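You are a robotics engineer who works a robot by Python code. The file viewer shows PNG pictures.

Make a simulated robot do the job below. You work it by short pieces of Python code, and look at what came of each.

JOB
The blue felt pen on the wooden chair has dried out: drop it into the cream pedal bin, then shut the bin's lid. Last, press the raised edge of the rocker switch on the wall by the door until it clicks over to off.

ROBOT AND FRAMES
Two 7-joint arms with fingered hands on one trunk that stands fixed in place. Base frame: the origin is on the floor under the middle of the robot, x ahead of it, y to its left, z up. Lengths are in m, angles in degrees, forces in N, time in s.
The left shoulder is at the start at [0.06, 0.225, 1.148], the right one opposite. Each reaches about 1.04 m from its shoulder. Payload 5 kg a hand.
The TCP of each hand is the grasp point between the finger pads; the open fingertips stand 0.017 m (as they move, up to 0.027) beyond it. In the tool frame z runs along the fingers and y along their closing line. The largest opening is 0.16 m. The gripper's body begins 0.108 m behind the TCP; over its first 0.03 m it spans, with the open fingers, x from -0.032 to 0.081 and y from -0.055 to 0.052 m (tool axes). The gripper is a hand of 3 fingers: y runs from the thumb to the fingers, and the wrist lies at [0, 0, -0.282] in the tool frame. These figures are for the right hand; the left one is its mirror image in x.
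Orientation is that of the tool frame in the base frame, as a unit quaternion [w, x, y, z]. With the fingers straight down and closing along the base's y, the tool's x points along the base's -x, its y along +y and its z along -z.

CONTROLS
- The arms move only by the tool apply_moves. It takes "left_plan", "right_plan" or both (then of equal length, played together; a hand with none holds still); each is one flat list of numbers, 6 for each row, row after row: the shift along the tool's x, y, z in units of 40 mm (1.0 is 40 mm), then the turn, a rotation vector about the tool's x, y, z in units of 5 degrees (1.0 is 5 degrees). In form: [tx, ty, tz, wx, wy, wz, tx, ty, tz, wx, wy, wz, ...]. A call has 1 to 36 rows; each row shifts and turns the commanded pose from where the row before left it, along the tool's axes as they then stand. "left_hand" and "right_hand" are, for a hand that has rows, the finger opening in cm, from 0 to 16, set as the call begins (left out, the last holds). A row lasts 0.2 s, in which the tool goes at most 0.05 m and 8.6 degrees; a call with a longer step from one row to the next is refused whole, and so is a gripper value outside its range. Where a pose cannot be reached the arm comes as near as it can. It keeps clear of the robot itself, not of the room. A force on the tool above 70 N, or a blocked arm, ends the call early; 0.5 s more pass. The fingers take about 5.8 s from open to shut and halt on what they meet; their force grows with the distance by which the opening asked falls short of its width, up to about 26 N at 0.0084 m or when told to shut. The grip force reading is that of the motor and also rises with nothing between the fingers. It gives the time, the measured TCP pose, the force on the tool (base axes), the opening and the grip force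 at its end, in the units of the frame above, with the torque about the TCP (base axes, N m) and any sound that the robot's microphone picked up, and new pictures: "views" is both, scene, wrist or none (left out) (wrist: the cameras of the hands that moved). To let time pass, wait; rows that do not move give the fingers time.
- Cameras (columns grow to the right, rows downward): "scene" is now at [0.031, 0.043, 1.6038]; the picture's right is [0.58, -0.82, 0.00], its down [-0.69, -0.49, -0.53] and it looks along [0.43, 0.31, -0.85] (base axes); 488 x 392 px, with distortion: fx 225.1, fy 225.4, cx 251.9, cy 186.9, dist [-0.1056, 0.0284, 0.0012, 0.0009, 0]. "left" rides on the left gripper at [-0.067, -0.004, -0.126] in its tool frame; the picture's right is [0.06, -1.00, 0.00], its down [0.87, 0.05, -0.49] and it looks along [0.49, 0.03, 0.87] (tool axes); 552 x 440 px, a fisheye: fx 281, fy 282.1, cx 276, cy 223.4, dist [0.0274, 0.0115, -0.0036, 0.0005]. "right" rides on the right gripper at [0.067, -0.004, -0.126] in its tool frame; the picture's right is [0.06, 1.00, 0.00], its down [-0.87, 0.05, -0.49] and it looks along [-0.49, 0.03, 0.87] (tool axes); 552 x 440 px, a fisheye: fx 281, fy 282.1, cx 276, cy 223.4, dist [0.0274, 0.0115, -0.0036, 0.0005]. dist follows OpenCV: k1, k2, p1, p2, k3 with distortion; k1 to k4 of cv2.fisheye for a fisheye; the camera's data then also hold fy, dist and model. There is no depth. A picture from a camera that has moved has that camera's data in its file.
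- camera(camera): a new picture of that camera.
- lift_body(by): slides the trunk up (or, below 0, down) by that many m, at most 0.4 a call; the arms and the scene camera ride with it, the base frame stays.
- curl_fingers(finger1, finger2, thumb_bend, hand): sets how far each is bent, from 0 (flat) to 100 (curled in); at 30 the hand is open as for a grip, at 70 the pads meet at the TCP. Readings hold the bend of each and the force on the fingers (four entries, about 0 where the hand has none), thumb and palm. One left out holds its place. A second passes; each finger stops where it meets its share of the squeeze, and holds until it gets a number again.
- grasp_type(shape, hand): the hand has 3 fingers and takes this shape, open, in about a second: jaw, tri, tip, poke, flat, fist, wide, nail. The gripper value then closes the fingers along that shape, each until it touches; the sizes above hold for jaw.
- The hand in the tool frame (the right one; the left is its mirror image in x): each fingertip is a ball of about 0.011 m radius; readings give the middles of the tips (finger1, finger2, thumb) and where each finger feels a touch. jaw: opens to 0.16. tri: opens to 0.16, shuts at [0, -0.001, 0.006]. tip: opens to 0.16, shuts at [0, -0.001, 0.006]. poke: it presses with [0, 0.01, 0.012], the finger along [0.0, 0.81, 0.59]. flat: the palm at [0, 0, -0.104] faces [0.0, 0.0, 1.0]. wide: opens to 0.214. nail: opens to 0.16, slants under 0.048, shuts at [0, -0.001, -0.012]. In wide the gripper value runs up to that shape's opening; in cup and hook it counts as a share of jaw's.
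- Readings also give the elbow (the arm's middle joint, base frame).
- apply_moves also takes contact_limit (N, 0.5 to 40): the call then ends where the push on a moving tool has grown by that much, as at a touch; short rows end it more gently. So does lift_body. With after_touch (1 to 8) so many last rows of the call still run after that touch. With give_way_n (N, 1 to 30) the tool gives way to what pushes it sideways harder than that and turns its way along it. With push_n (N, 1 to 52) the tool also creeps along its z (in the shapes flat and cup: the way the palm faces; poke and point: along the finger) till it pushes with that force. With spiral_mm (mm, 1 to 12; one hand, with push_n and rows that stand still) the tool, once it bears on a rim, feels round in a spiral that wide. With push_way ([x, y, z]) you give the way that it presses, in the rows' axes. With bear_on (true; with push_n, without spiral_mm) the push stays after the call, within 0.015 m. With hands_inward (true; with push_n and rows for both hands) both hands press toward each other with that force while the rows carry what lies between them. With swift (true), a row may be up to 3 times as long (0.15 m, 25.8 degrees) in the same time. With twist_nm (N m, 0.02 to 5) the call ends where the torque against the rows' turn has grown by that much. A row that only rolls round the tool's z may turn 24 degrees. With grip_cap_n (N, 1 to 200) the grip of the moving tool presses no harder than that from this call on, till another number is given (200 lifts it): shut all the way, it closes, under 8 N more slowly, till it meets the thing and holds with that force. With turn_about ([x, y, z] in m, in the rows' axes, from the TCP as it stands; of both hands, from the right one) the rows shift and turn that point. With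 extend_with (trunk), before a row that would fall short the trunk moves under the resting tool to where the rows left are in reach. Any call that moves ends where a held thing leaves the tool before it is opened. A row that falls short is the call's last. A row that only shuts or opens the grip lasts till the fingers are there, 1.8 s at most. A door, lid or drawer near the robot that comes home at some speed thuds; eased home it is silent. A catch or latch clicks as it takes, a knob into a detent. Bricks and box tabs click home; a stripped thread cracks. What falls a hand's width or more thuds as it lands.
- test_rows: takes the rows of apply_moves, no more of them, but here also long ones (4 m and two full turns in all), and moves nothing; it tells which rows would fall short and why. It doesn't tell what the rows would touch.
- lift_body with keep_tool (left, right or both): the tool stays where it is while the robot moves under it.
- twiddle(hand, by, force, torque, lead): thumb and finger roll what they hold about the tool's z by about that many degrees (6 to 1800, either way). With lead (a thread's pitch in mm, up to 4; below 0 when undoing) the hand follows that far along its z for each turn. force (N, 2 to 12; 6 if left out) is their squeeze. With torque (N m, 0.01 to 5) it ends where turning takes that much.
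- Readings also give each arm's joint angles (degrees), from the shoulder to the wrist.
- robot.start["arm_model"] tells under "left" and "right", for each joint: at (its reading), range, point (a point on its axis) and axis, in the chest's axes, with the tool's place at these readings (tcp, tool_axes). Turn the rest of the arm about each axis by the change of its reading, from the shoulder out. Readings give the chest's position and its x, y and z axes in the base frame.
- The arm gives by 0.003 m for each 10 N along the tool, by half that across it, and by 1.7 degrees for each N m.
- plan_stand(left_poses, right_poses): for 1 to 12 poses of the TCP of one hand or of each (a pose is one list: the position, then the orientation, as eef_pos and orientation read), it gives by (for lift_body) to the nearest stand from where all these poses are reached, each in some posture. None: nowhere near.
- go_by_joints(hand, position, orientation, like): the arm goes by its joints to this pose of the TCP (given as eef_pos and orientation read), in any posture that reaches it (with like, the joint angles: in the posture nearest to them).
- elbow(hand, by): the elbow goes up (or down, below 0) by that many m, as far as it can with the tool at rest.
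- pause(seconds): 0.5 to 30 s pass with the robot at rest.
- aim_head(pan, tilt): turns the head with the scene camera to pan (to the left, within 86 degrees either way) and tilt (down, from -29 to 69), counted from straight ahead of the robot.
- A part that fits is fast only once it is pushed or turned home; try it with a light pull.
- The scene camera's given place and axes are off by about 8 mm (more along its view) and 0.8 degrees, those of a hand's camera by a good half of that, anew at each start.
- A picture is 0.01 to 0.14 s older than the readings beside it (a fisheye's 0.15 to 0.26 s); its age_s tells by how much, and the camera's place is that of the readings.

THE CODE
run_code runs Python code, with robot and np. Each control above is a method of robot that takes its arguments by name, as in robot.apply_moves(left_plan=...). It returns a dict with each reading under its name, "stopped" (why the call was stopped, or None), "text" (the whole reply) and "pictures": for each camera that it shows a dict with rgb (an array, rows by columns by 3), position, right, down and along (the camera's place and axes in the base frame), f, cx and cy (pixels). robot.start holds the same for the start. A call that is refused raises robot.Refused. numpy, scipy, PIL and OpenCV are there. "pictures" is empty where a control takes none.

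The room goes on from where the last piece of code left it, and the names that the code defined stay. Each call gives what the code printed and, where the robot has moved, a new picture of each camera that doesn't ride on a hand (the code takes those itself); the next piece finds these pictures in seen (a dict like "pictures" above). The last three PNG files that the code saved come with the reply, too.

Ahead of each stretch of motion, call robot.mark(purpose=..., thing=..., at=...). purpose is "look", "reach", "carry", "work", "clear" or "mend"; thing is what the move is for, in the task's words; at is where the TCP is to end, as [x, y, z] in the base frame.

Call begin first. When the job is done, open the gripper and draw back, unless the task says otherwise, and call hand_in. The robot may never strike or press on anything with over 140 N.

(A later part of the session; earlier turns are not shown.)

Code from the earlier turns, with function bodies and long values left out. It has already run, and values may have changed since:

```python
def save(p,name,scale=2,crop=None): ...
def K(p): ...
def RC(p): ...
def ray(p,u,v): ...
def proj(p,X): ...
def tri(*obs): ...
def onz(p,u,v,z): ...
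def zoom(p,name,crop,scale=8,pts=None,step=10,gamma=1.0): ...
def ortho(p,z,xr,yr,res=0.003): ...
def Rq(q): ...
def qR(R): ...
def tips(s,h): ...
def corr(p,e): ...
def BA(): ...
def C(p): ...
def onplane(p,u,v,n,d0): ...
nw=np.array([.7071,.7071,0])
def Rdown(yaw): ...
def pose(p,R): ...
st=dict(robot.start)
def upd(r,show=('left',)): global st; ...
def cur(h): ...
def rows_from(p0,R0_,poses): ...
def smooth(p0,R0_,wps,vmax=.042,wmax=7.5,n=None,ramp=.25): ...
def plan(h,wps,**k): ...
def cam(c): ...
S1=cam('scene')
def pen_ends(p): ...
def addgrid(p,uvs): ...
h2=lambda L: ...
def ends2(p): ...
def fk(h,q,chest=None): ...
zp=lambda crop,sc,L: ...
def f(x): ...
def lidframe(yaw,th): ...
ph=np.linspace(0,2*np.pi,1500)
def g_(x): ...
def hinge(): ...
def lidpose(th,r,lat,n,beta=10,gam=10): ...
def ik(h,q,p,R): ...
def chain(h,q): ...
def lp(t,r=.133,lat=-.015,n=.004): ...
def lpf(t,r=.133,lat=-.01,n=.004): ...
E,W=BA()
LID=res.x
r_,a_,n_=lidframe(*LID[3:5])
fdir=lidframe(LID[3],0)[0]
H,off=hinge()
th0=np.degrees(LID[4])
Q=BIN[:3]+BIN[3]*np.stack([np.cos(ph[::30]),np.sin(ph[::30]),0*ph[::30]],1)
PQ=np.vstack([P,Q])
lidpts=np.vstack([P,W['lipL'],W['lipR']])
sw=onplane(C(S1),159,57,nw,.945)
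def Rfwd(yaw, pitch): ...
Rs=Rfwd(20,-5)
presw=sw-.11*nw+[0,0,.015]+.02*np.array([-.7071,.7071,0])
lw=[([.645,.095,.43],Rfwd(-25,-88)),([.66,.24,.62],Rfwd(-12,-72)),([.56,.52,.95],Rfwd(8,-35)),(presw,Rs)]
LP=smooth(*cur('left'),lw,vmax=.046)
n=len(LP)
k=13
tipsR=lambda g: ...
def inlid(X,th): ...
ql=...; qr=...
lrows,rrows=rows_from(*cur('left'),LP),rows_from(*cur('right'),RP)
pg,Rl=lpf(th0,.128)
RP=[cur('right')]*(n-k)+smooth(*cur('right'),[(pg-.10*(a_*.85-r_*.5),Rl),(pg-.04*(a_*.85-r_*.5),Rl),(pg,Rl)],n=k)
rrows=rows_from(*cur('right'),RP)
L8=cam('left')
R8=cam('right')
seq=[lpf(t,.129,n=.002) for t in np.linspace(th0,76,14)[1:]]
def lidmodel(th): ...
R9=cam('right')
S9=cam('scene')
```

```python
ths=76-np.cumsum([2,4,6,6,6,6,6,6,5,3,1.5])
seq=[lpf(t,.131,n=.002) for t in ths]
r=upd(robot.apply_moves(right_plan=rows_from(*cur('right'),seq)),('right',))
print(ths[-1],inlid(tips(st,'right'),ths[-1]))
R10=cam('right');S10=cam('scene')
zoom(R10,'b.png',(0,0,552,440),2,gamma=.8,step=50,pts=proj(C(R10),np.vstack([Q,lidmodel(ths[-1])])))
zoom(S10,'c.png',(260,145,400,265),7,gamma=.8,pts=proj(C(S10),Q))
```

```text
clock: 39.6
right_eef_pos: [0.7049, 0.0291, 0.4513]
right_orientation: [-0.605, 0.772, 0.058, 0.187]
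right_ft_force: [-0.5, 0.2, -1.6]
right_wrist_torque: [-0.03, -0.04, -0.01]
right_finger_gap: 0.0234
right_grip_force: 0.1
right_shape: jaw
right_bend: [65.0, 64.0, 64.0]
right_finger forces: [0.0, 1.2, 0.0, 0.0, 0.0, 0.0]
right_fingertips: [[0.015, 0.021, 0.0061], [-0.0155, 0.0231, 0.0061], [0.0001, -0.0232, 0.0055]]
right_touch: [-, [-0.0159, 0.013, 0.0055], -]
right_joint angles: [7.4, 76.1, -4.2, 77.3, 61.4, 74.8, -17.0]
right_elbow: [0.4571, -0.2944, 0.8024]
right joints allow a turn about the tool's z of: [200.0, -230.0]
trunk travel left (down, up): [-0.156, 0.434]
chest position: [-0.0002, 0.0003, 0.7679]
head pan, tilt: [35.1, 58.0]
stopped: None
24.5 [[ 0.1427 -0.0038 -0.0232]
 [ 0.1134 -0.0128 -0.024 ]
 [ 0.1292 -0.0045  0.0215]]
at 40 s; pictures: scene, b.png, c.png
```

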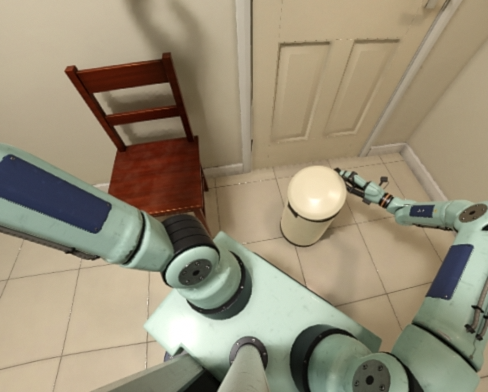

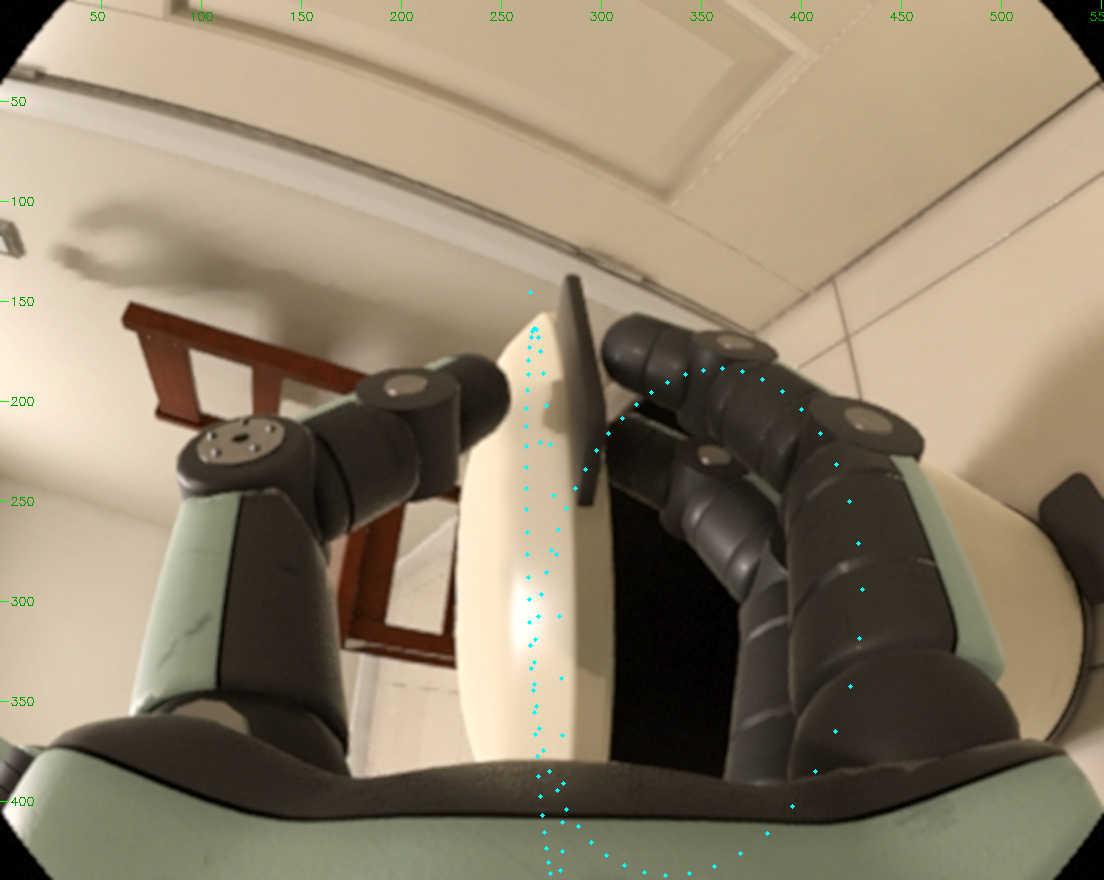

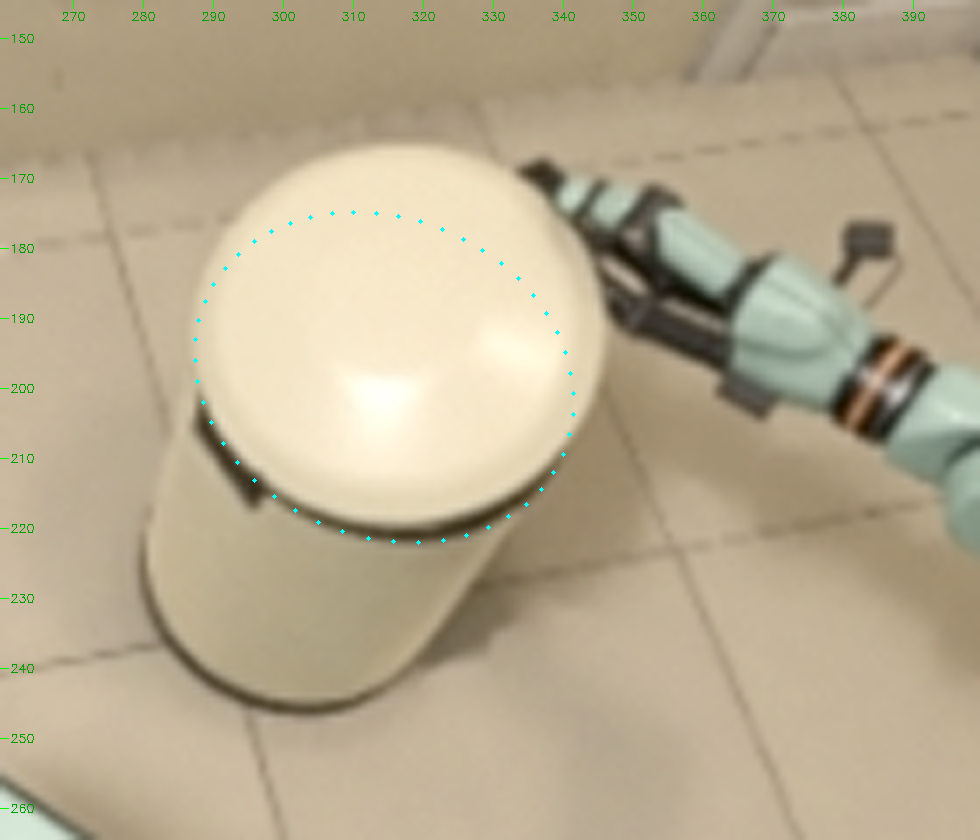

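```python
t2=np.array(st['right_fingertips'][1])
def byfinger(t,r,lat=-.012):
    p,_=lidpose(t,r,lat,-.0105);R=lpf(t+3)[1];return p-R@t2,R
print(inlid(tips(st,'right'),21.3))
seq=[byfinger(t,r_i) for t,r_i in [(20,.116),(17.5,.122),(14.5,.128),(11.5,.133),(8.5,.137),(6,.139),(4,.139),(2.7,.139),(1.7,.139),(.9,.139),(.2,.139),(-.5,.139),(-1.2,.140),(-2,.141)]]
rows=rows_from(*cur('right'),seq)
tx=robot.test_rows(right_plan=rows)['text'];print(tx)
if tx.startswith('every'):
    r=upd(robot.apply_moves(right_plan=rows),('right',))
    print(inlid(tips(st,'right'),0))
    R11=cam('right');S11=cam('scene')
    zoom(R11,'b.png',(0,0,552,440),2,gamma=.8,step=50)
    zoom(S11,'c.png',(260,145,400,265),7,gamma=.8,pts=proj(C(S11),Q))
```

```text
[[ 0.1438 -0.0038 -0.0081]
 [ 0.1147 -0.0128 -0.0106]
 [ 0.1279 -0.0045  0.0357]]
every row is in reach
right fingertips at the last pose, as now bent (base frame): [[0.762, 0.01, 0.331], [0.733, 0.016, 0.328], [0.749, 0.021, 0.374]]
clock: 42.9
right_eef_pos: [0.7474, 0.0114, 0.3529]
right_orientation: [-0.626, 0.771, -0.09, 0.081]
right_ft_force: [-0.1, -1.2, 0.5]
right_wrist_torque: [0.0, 0.0, 0.04]
right_finger_gap: 0.0232
right_grip_force: 0.2
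right_shape: jaw
right_bend: [65.0, 64.0, 64.0]
right_finger forces: [0.0, 0.1, 0.0, 0.1, 0.0, 0.0]
right_fingertips: [[0.015, 0.021, 0.0061], [-0.0149, 0.0224, 0.0056], [0.0001, -0.0232, 0.0055]]
right_joint angles: [9.6, 93.6, -9.2, 50.7, 58.7, 81.1, 10.2]
right_elbow: [0.4531, -0.2701, 0.6827]
right joints allow a turn about the tool's z of: [160.0, -220.0]
trunk travel left (down, up): [-0.156, 0.434]
chest position: [-0.0003, 0.0003, 0.7679]
head pan, tilt: [35.1, 58.0]
stopped: None
[[ 0.1704 -0.0041 -0.0141]
 [ 0.1414 -0.0112 -0.0157]
 [ 0.1535  0.0009  0.0291]]
at 43 s; pictures: scene, b.png, c.png
```

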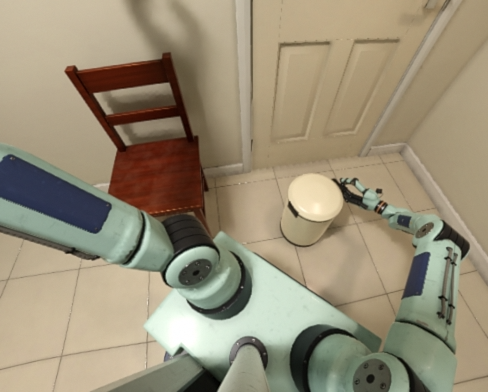

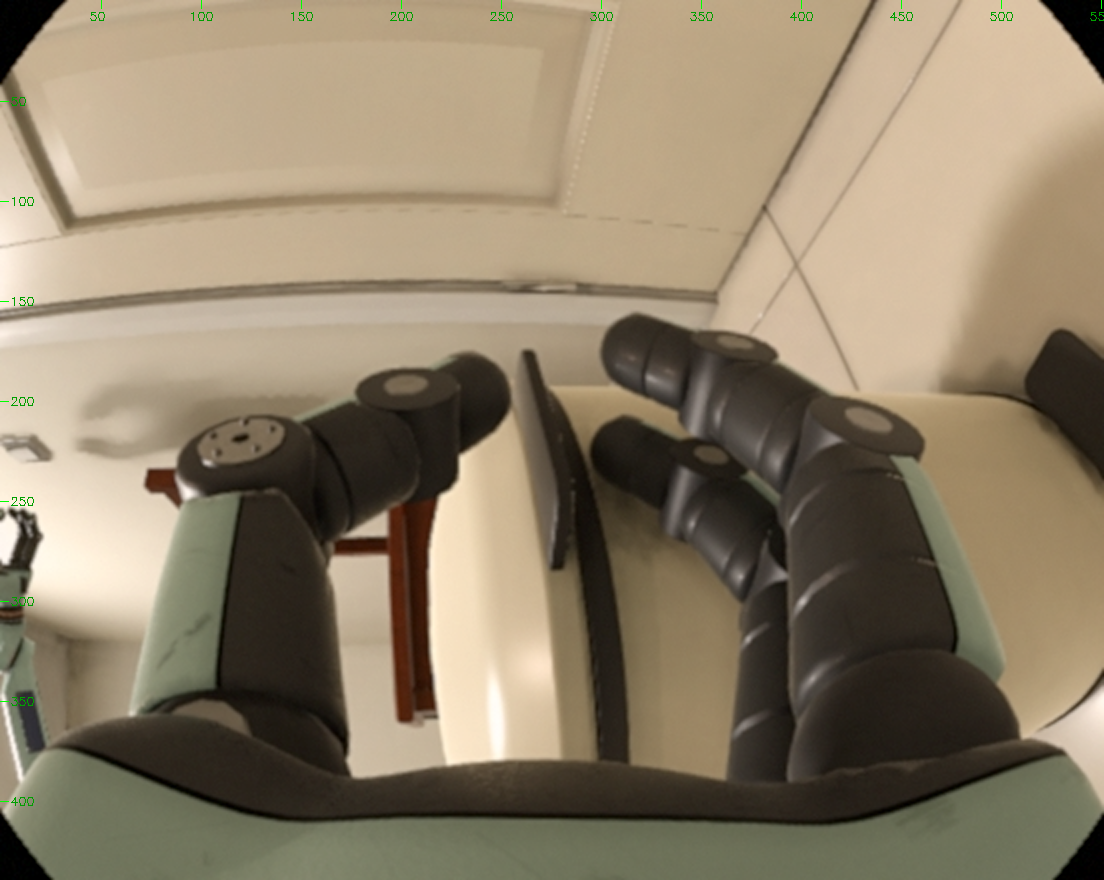

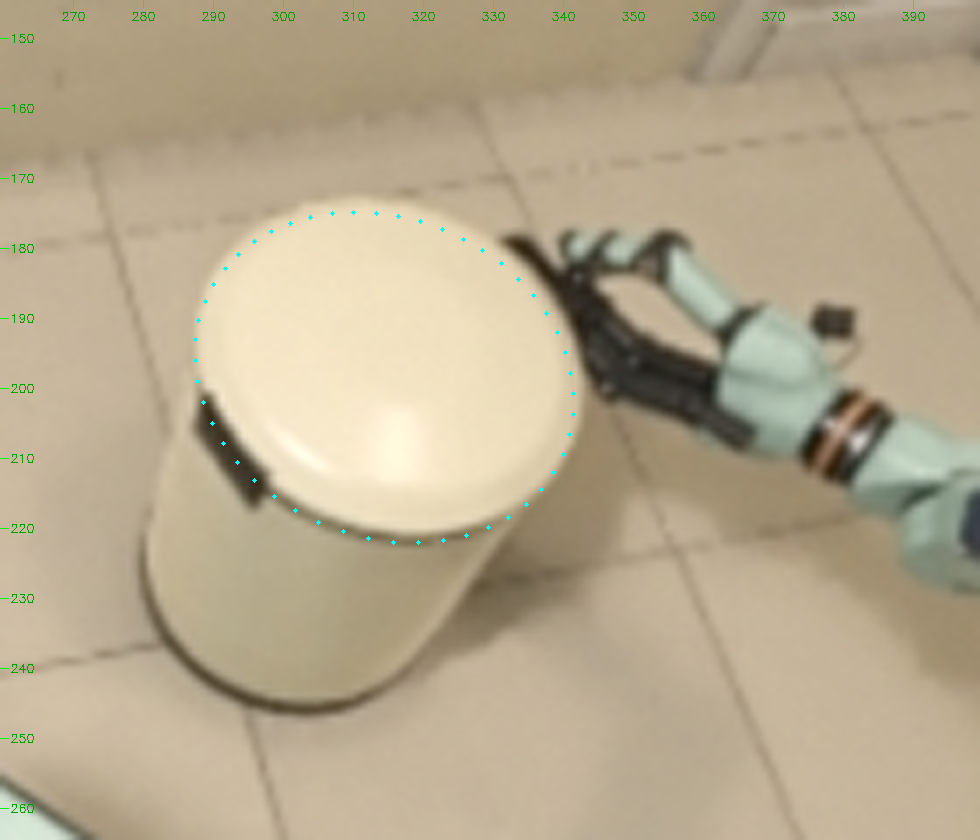

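```python
zoom(R11,'a.png',(210,160,340,390),5,gamma=.55,pts=proj(C(R11),np.vstack([lidmodel(0)])))
for t in (-1,0,1,2): print(t,proj(C(R11),lidmodel(t)[-2:]))
zoom(L8,'b.png',(175,95,305,230),8,gamma=1.0)
zoom(R11,'c.png',(0,205,40,245),20,gamma=1.0)
```

```text
-1 [[276.6532 184.2631]
 [298.6226 255.7004]]
0 [[269.9196 184.2069]
 [289.9027 256.1647]]
1 [[263.1079 184.2638]
 [281.0125 256.7222]]
2 [[256.2319 184.4357]
 [271.9781 257.3722]]
at 43 s; pictures: a.png, b.png, c.png
```

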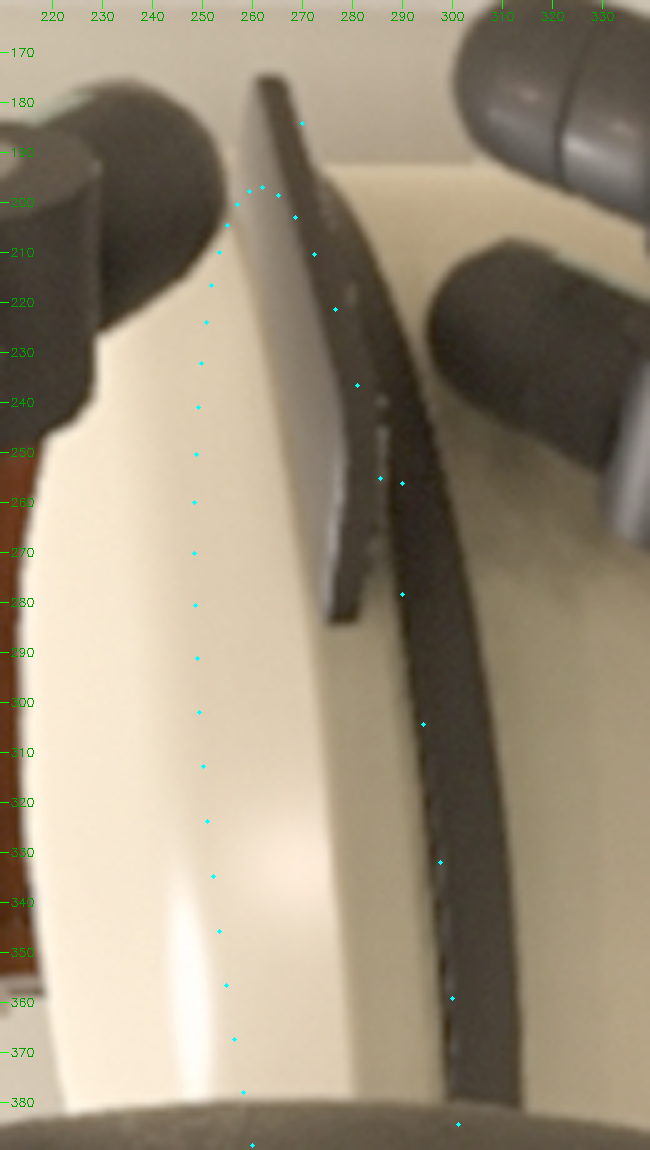

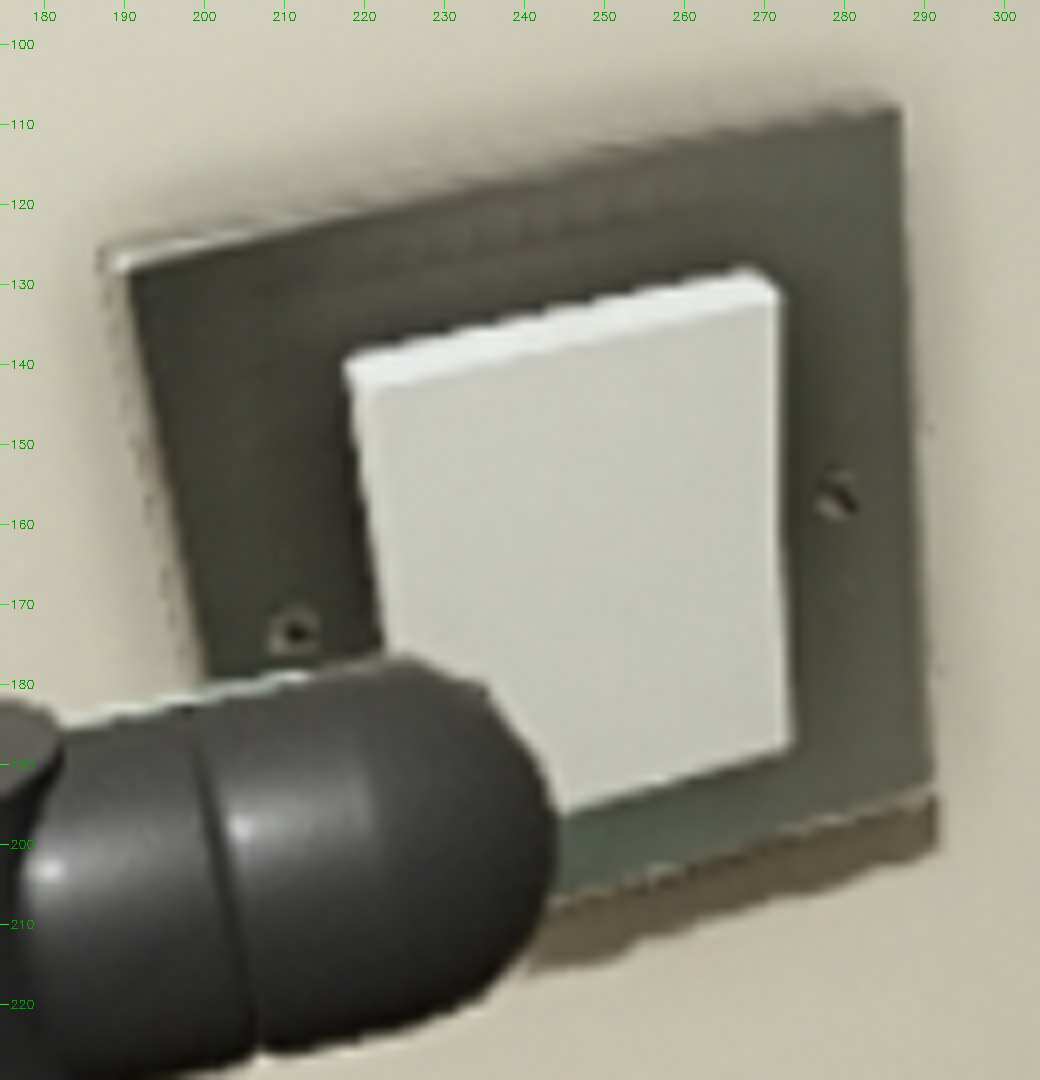

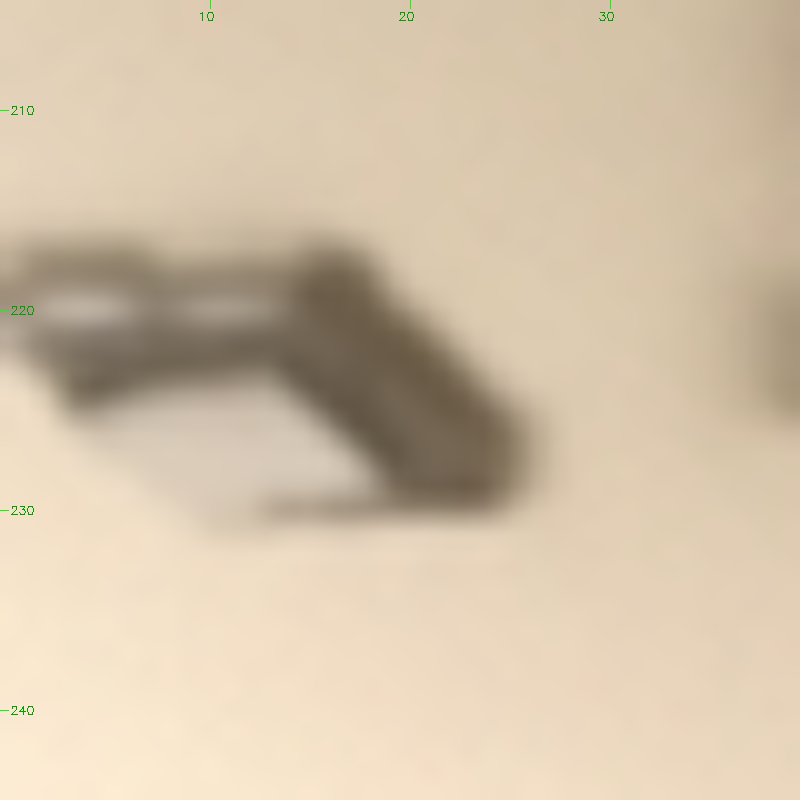

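```python
cl8,cs1=C(L8),C(S1)
T={'pTL':tri((cl8,190.5,128.5),(cs1,144.7,48)),'pTR':tri((cl8,287,108),(cs1,166.5,45.3)),'pBR':tri((cl8,291,193),(cs1,172,66),(C(R11),14,220.5)),
'rTL':tri((cl8,221.5,143.5),(cs1,150.7,52.3),(C(R11),9.5,231)),'rTR':tri((cl8,272,131.5),(cs1,162.8,51),(C(R11),3,225.5)),'rBR':tri((cl8,273.7,187.3),(cs1,167,63.7),(C(R11),12.8,223))}
for k_,(X,e) in T.items(): print(k_,X,round(X@nw,4),e)
tw=np.array([-.7071,.7071,0])
for d in (.935,.94,.945,.95):
    A_=[onplane(cl8,*uv,nw,d) for uv in [(190.5,128.5),(287,108),(291,193),(211.3,173.3),(279.2,156.5)]]
    print(d,[(round(x@tw,4),round(x[2],4)) for x in A_],np.linalg.norm(A_[0]-A_[1]),np.linalg.norm(A_[3]-A_[4]))
d=.945
A_=[onplane(cl8,*uv,nw,d) for uv in [(190.5,128.5),(287,108),(291,193)]];mid=(A_[0]+A_[1])@tw/2;print('mid',mid,(A_[1][2]+A_[2][2])/2)
for dd in (0,.003,.006,.009,.012):
    B_=[onplane(cl8,*uv,nw,d-dd) for uv in [(221.5,143.5),(272,131.5),(272,160),(273.7,187.3)]]
    print(dd,[(round(x@tw-mid,4),round(x[2],4)) for x in B_])
```

```text
pTL [0.4948 0.8343 1.2318] 0.9398 [0.0008 0.0008]
pTR [0.5487 0.7743 1.2336] 0.9355 [0.0008 0.0008]
pBR [0.5508 0.7735 1.1551] 0.9364 [0.0037 0.0036 0.0071]
rTL [0.5013 0.8097 1.2213] 0.927 [0.0039 0.0034 0.0072]
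rTR [0.5328 0.7793 1.2212] 0.9277 [0.0045 0.004  0.008 ]
rBR [0.5379 0.7832 1.1688] 0.9341 [0.0062 0.0041 0.0101]
0.935 [(np.float64(0.241), np.float64(1.2337)), (np.float64(0.1601), np.float64(1.2345)), (np.float64(0.1607), np.float64(1.1533)), (np.float64(0.2317), np.float64(1.1936)), (np.float64(0.1704), np.float64(1.1929))] 0.08089796167336949 0.06133449421337512
0.94 [(np.float64(0.2404), np.float64(1.2325)), (np.float64(0.1576), np.float64(1.2333)), (np.float64(0.1582), np.float64(1.1502)), (np.float64(0.2309), np.float64(1.1914)), (np.float64(0.1681), np.float64(1.1907))] 0.08281939118215678 0.06279126648118502
0.945 [(np.float64(0.2398), np.float64(1.2313)), (np.float64(0.1551), np.float64(1.2322)), (np.float64(0.1557), np.float64(1.147)), (np.float64(0.2301), np.float64(1.1893)), (np.float64(0.1659), np.float64(1.1885))] 0.08474082069094407 0.06424803874899508
0.95 [(np.float64(0.2392), np.float64(1.2301)), (np.float64(0.1525), np.float64(1.231)), (np.float64(0.1532), np.float64(1.1439)), (np.float64(0.2293), np.float64(1.1871)), (np.float64(0.1636), np.float64(1.1864))] 0.08666225019973135 0.06570481101680514
mid 0.19742529064003714 1.189603417698105
0 [(np.float64(0.0196), np.float64(1.2129)), (np.float64(-0.0264), np.float64(1.2135)), (np.float64(-0.0241), np.float64(1.1869)), (np.float64(-0.0235), np.float64(1.1588))]
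0.003 [(np.float64(0.0203), np.float64(1.2139)), (np.float64(-0.0251), np.float64(1.2145)), (np.float64(-0.0229), np.float64(1.1882)), (np.float64(-0.0222), np.float64(1.1605))]
0.006 [(np.float64(0.0209), np.float64(1.2148)), (np.float64(-0.0238), np.float64(1.2154)), (np.float64(-0.0216), np.float64(1.1895)), (np.float64(-0.021), np.float64(1.1622))]
0.009 [(np.float64(0.0216), np.float64(1.2158)), (np.float64(-0.0225), np.float64(1.2164)), (np.float64(-0.0203), np.float64(1.1908)), (np.float64(-0.0197), np.float64(1.1639))]
0.012 [(np.float64(0.0223), np.float64(1.2168)), (np.float64(-0.0212), np.float64(1.2174)), (np.float64(-0.0191), np.float64(1.1922)), (np.float64(-0.0185), np.float64(1.1656))]
at 43 s; pictures: none, as the robot has not moved
```

```python
p0,R0r=cur('right');endp=p0-.20*a_-.02*fdir+[0,0,.08]
rows=plan('right',[(p0-.07*a_+.012*fdir+[0,0,.002],R0r),(endp,R0r)],vmax=.035)
tx=robot.test_rows(right_plan=rows)['text'];print(tx)
assert tx.startswith('every')
robot.mark(purpose='clear',thing="bin's lid",at=[float(v) for v in endp])
r=upd(robot.apply_moves(right_plan=rows,right_hand=9),('right',))
press=.929*nw+.199*tw+np.array([0,0,1.210])
robot.mark(purpose='reach',thing='rocker switch',at=[float(v) for v in press-.03*nw])
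r=upd(robot.grasp_type(shape='poke',hand='left'))
L12=cam('left');R12=cam('right')
zoom(L12,'a.png',(0,0,552,440),2,step=50,pts=proj(C(L12),np.vstack([tips(st,'left'),press])));save(R12,'b.png')
```

```text
every row is in reach
right fingertips at the last pose, as now bent (base frame): [[0.655, -0.16, 0.411], [0.625, -0.153, 0.41], [0.641, -0.148, 0.454]]
clock: 45.0
right_eef_pos: [0.6383, -0.1577, 0.4325]
right_orientation: [-0.624, 0.771, -0.092, 0.082]
right_ft_force: [-0.1, 0.4, -0.2]
right_wrist_torque: [-0.02, 0.0, -0.02]
right_finger_gap: 0.0887
right_grip_force: 0.0
right_shape: jaw
right_bend: [48.0, 48.0, 48.0]
right_finger forces: [0.1, 0.0, 0.0, 0.0, 0.0, 0.0]
right_fingertips: [[0.015, 0.0546, 0.006], [-0.0149, 0.0545, 0.0056], [0.0008, -0.0574, 0.0046]]
right_joint angles: [20.6, 70.1, -12.8, 83.8, 47.4, 90.9, -8.2]
right_elbow: [0.4221, -0.3957, 0.8125]
right joints allow a turn about the tool's z of: [220.0, -240.0]
trunk travel left (down, up): [-0.156, 0.434]
chest position: [-0.0003, 0.0003, 0.7675]
head pan, tilt: [35.1, 58.0]
stopped: None
clock: 46.6
left_eef_pos: [0.4347, 0.7433, 1.2085]
left_orientation: [0.663, -0.127, 0.729, 0.118]
left_ft_force: [0.8, -0.2, 0.5]
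left_wrist_torque: [0.0, 0.0, -0.01]
left_finger_gap: 0.0002
left_grip_force: 0.2
left_shape: poke
left_bend: [71.0, 71.0, 100.0]
left_finger forces: [0.0, 0.0, 0.0, 0.0, 0.0, 0.0]
left_fingertips: [[-0.0149, 0.0234, -0.0203], [0.0148, 0.0234, -0.0207], [-0.0007, 0.0293, -0.0184]]
left_joint angles: [-18.9, -24.6, -44.2, 76.9, -4.2, 35.1, 40.9]
left_elbow: [-0.0625, 0.4231, 1.0975]
trunk travel left (down, up): [-0.156, 0.434]
chest position: [-0.0003, 0.0003, 0.7675]
head pan, tilt: [35.1, 58.0]
stopped: None
at 47 s; pictures: scene, a.png, b.png
```

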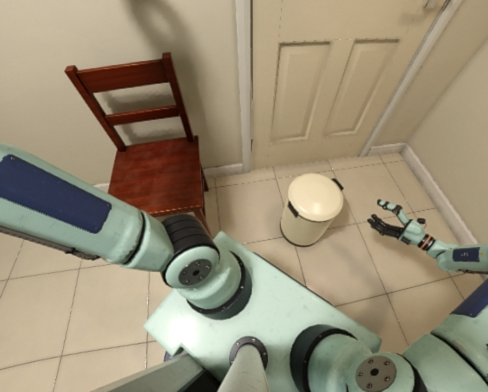

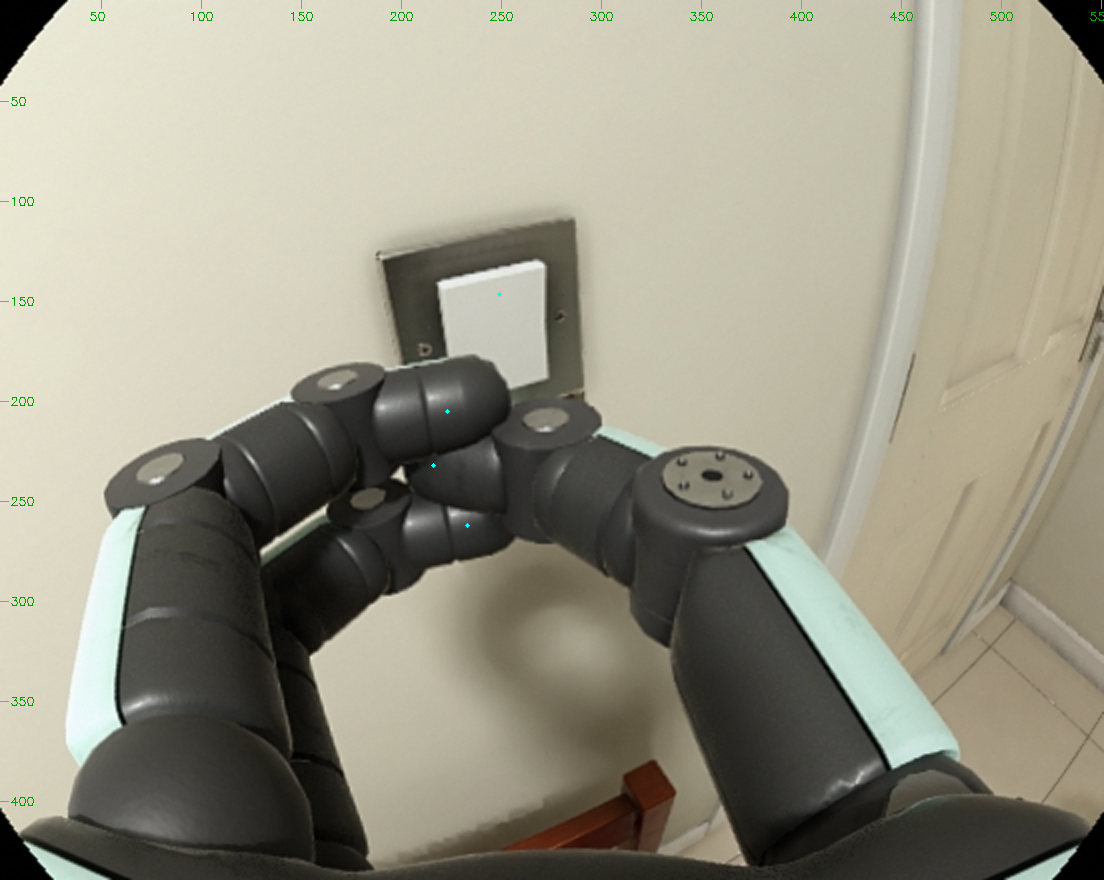

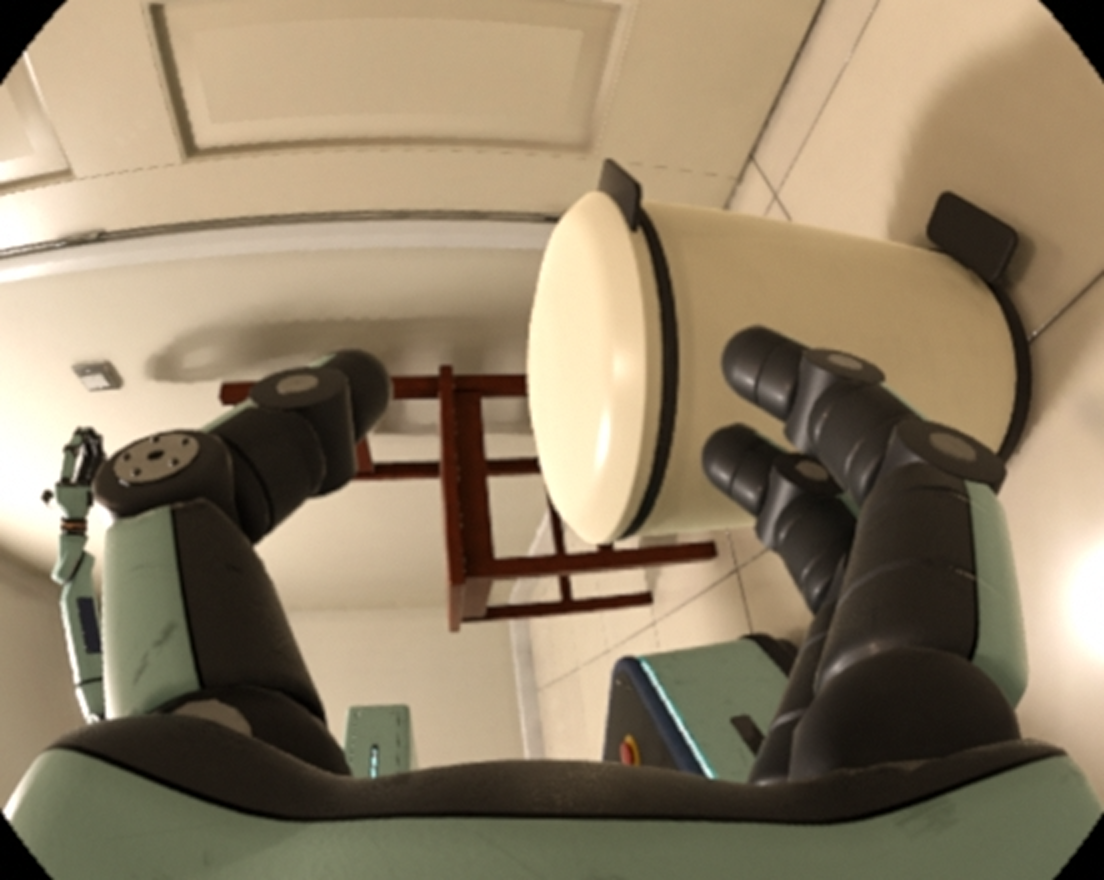

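```python
c=robot.camera(camera='left');print(c['text'],[k for k in c])
r=upd(robot.pause(seconds=0.5))
L13=cam('left');save(L13,'a.png')
```

```text
taken ['stopped', 'text', 'taken', 'pictures']
clock: 47.1
left_eef_pos: [0.4347, 0.7434, 1.2085]
left_orientation: [0.663, -0.126, 0.728, 0.118]
left_ft_force: [0.5, -0.9, 0.7]
left_mean force: [-0.48, 0.01, 0.24]
left_wrist_torque: [0.01, -0.01, 0.01]
left_finger_gap: 0.0002
left_grip_force: 0.1
left_shape: poke
left_bend: [72.0, 72.0, 100.0]
left_finger forces: [0.0, 0.0, 0.0, 0.0, 0.0, 0.0]
left_fingertips: [[-0.0149, 0.0227, -0.0234], [0.0152, 0.0231, -0.0225], [-0.0007, 0.0281, -0.0221]]
left_joint angles: [-19.0, -24.6, -44.2, 76.9, -4.2, 35.2, 40.9]
left_elbow: [-0.0625, 0.4231, 1.0975]
trunk travel left (down, up): [-0.156, 0.434]
chest position: [-0.0003, 0.0003, 0.7675]
head pan, tilt: [35.1, 58.0]
stopped: None
at 47 s; pictures: scene, a.png
```

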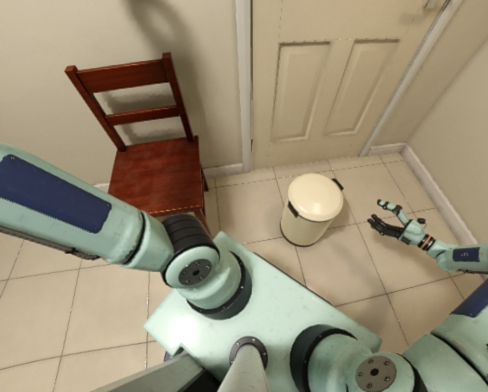

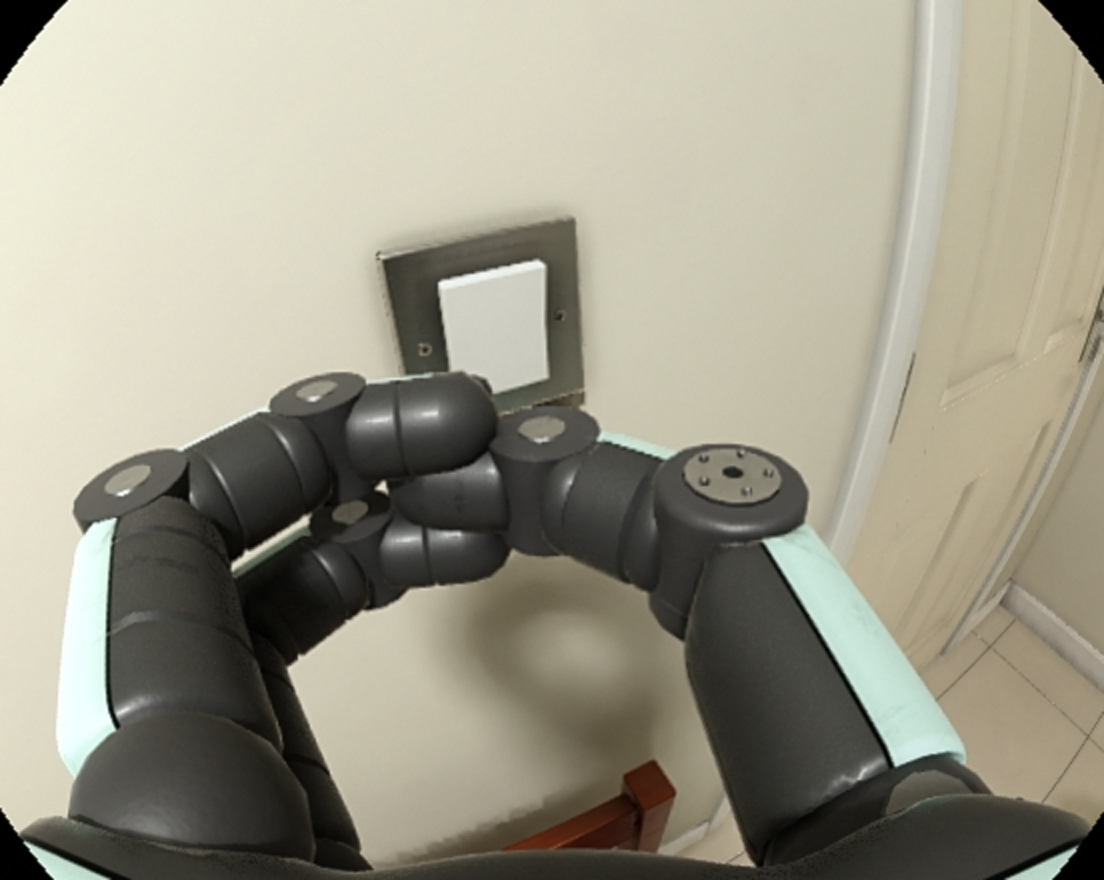

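```python
r=upd(robot.pause(seconds=1.5))
L13=cam('left');save(L13,'a.png')
```

```text
clock: 48.6
left_eef_pos: [0.4347, 0.7434, 1.2085]
left_orientation: [0.663, -0.126, 0.728, 0.118]
left_ft_force: [-0.1, 0.0, 0.2]
left_mean force: [-0.1, 0.2, 0.1]
left_wrist_torque: [0.02, -0.01, 0.01]
left_finger_gap: 0.0002
left_grip_force: 0.2
left_shape: poke
left_bend: [71.0, 71.0, 100.0]
left_finger forces: [0.0, 0.0, 0.0, 0.0, 0.0, 0.0]
left_fingertips: [[-0.0147, 0.0244, -0.0243], [0.0143, 0.0239, -0.0237], [0.0005, 0.0278, -0.0227]]
left_joint angles: [-19.0, -24.6, -44.2, 76.9, -4.2, 35.2, 40.9]
left_elbow: [-0.0625, 0.4231, 1.0975]
trunk travel left (down, up): [-0.156, 0.434]
chest position: [-0.0003, 0.0003, 0.7675]
head pan, tilt: [35.1, 58.0]
stopped: None
at 49 s; pictures: scene, a.png
```

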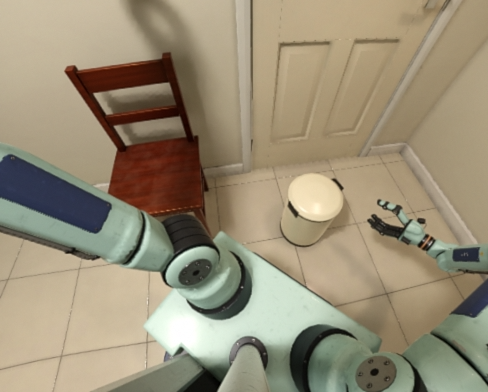

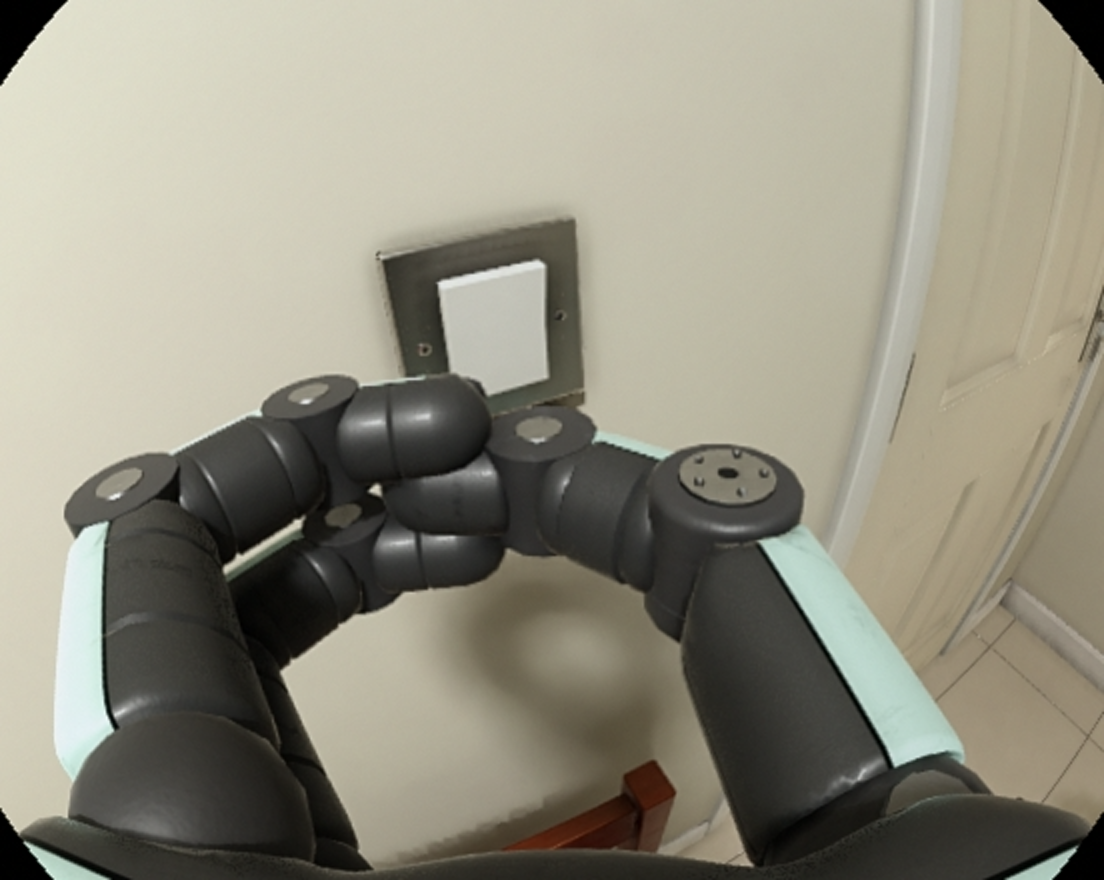

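```python
robot.mark(purpose='mend',thing='rocker switch',at=[float(v) for v in st['left_eef_pos']])
r=upd(robot.grasp_type(shape='jaw',hand='left'))
L14=cam('left');zoom(L14,'a.png',(0,0,552,440),2,step=50,pts=proj(C(L14),np.vstack([tips(st,'left'),press])));zoom(L14,'b.png',(175,95,305,230),8)
```

```text
clock: 49.5
left_eef_pos: [0.4348, 0.7433, 1.2085]
left_orientation: [0.663, -0.126, 0.728, 0.118]
left_ft_force: [1.0, 0.5, 0.0]
left_wrist_torque: [-0.02, -0.01, 0.02]
left_finger_gap: 0.1599
left_grip_force: 0.0
left_shape: jaw
left_bend: [28.0, 28.0, 30.0]
left_finger forces: [0.0, 0.0, 0.0, 0.0, 0.0, 0.0]
left_fingertips: [[-0.0148, 0.0923, 0.0068], [0.014, 0.0929, 0.0066], [0.0002, -0.09, 0.0058]]
left_joint angles: [-19.0, -24.6, -44.3, 76.9, -4.2, 35.2, 40.9]
left_elbow: [-0.0617, 0.4233, 1.099]
trunk travel left (down, up): [-0.156, 0.434]
chest position: [-0.0003, 0.0003, 0.7675]
head pan, tilt: [35.1, 58.0]
stopped: None
at 50 s; pictures: scene, a.png, b.png
```

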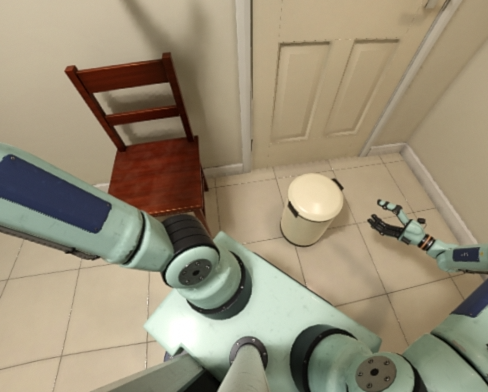

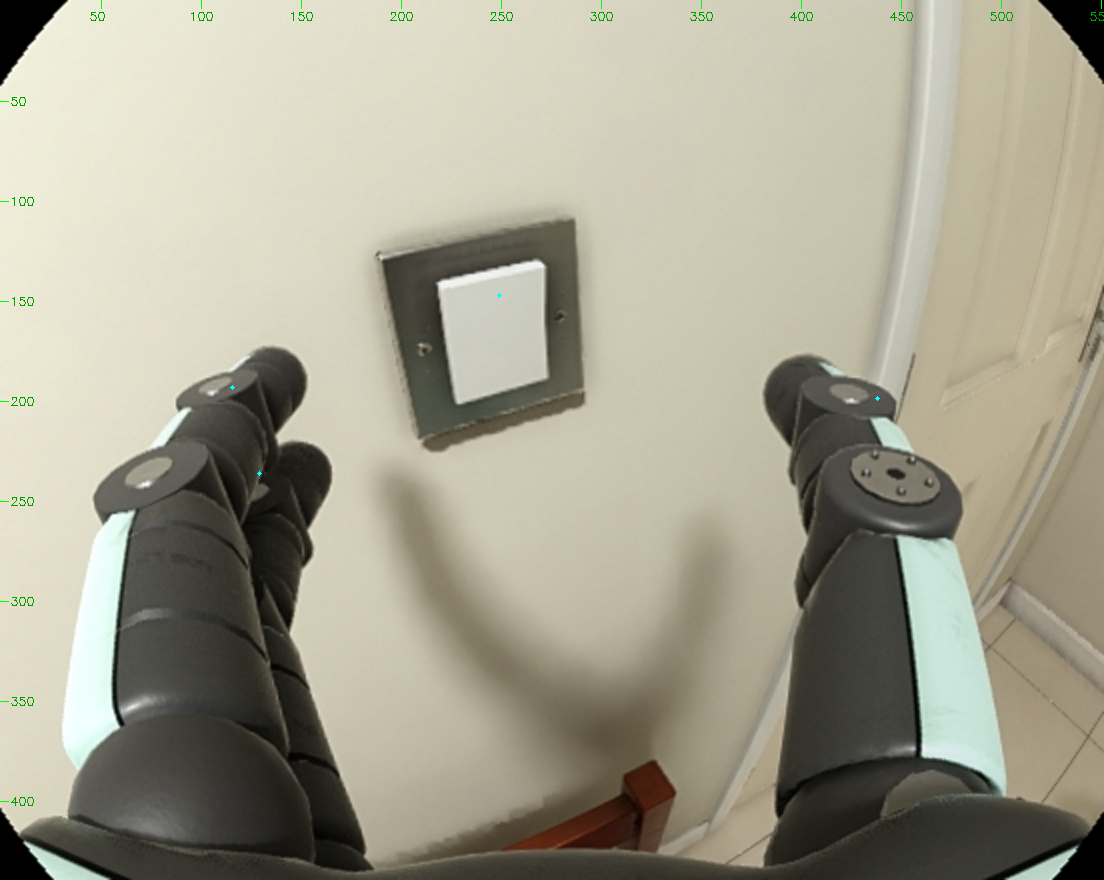

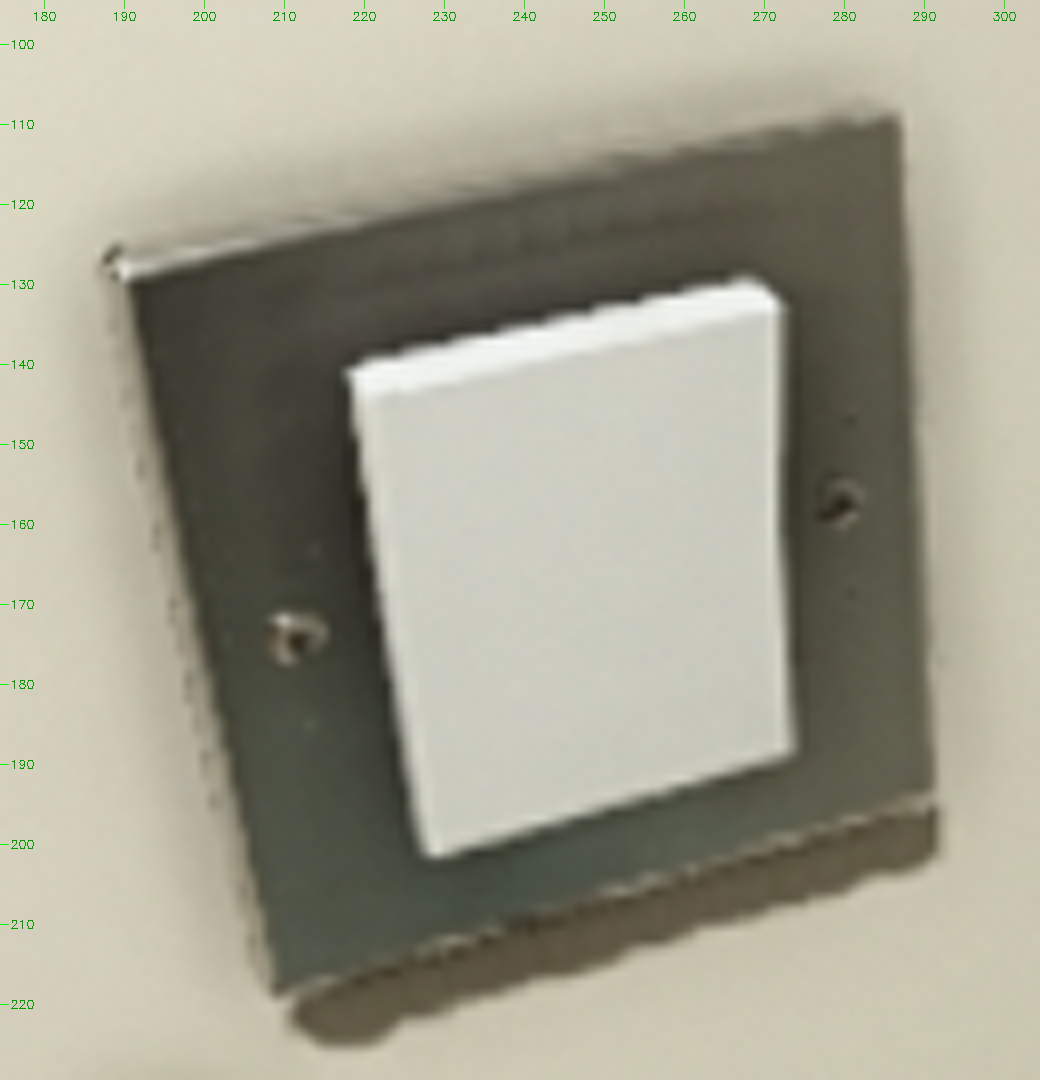

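```python
Rp=Rfwd(20,5);tf=np.array([.0145,.092,.0065])
tcp_pre=press-.026*nw-Rp@tf
robot.mark(purpose='reach',thing='rocker switch',at=[float(v) for v in tcp_pre])
rows=plan('left',[(tcp_pre,Rp)],vmax=.022)
tx=robot.test_rows(left_plan=rows)['text'];print(tx);assert tx.startswith('every')
r=upd(robot.apply_moves(left_plan=rows,grip_cap_n=200))
wl=lambda X:np.stack([np.atleast_2d(X)@nw,np.atleast_2d(X)@tw,np.atleast_2d(X)[:,2]],1)
print(wl(tips(st,'left')))
L15=cam('left');zoom(L15,'a.png',(70,150,250,330),6,pts=proj(C(L15),np.vstack([tips(st,'left'),press])))
```

```text
every row is in reach
left fingertips at the last pose, as now bent (base frame): [[0.495, 0.778, 1.24], [0.498, 0.779, 1.21], [0.558, 0.607, 1.225]]
clock: 51.2
left_eef_pos: [0.5233, 0.6879, 1.2238]
left_orientation: [0.727, -0.12, 0.664, 0.128]
left_ft_force: [0.5, 0.3, 0.0]
left_wrist_torque: [0.0, 0.0, -0.02]
left_finger_gap: 0.1598
left_grip_force: 0.0
left_shape: jaw
left_bend: [30.0, 30.0, 30.0]
left_finger forces: [0.0, 0.0, 0.0, 0.0, 0.0, 0.1]
left_fingertips: [[-0.0156, 0.0906, 0.0061], [0.015, 0.0899, 0.0062], [0.0002, -0.0923, 0.0043]]
left_joint angles: [-24.9, -21.9, -42.1, 87.6, 4.9, 8.2, 47.4]
left_elbow: [-0.0423, 0.4287, 1.1026]
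left joints allow a turn about the tool's z of: [280.0, -180.0]
trunk travel left (down, up): [-0.156, 0.434]
chest position: [-0.0003, 0.0001, 0.7675]
head pan, tilt: [35.1, 58.0]
stopped: None
[[0.8987 0.1967 1.2395]
 [0.9009 0.1948 1.209 ]
 [0.8216 0.0308 1.2244]]
at 51 s; pictures: scene, a.png
```

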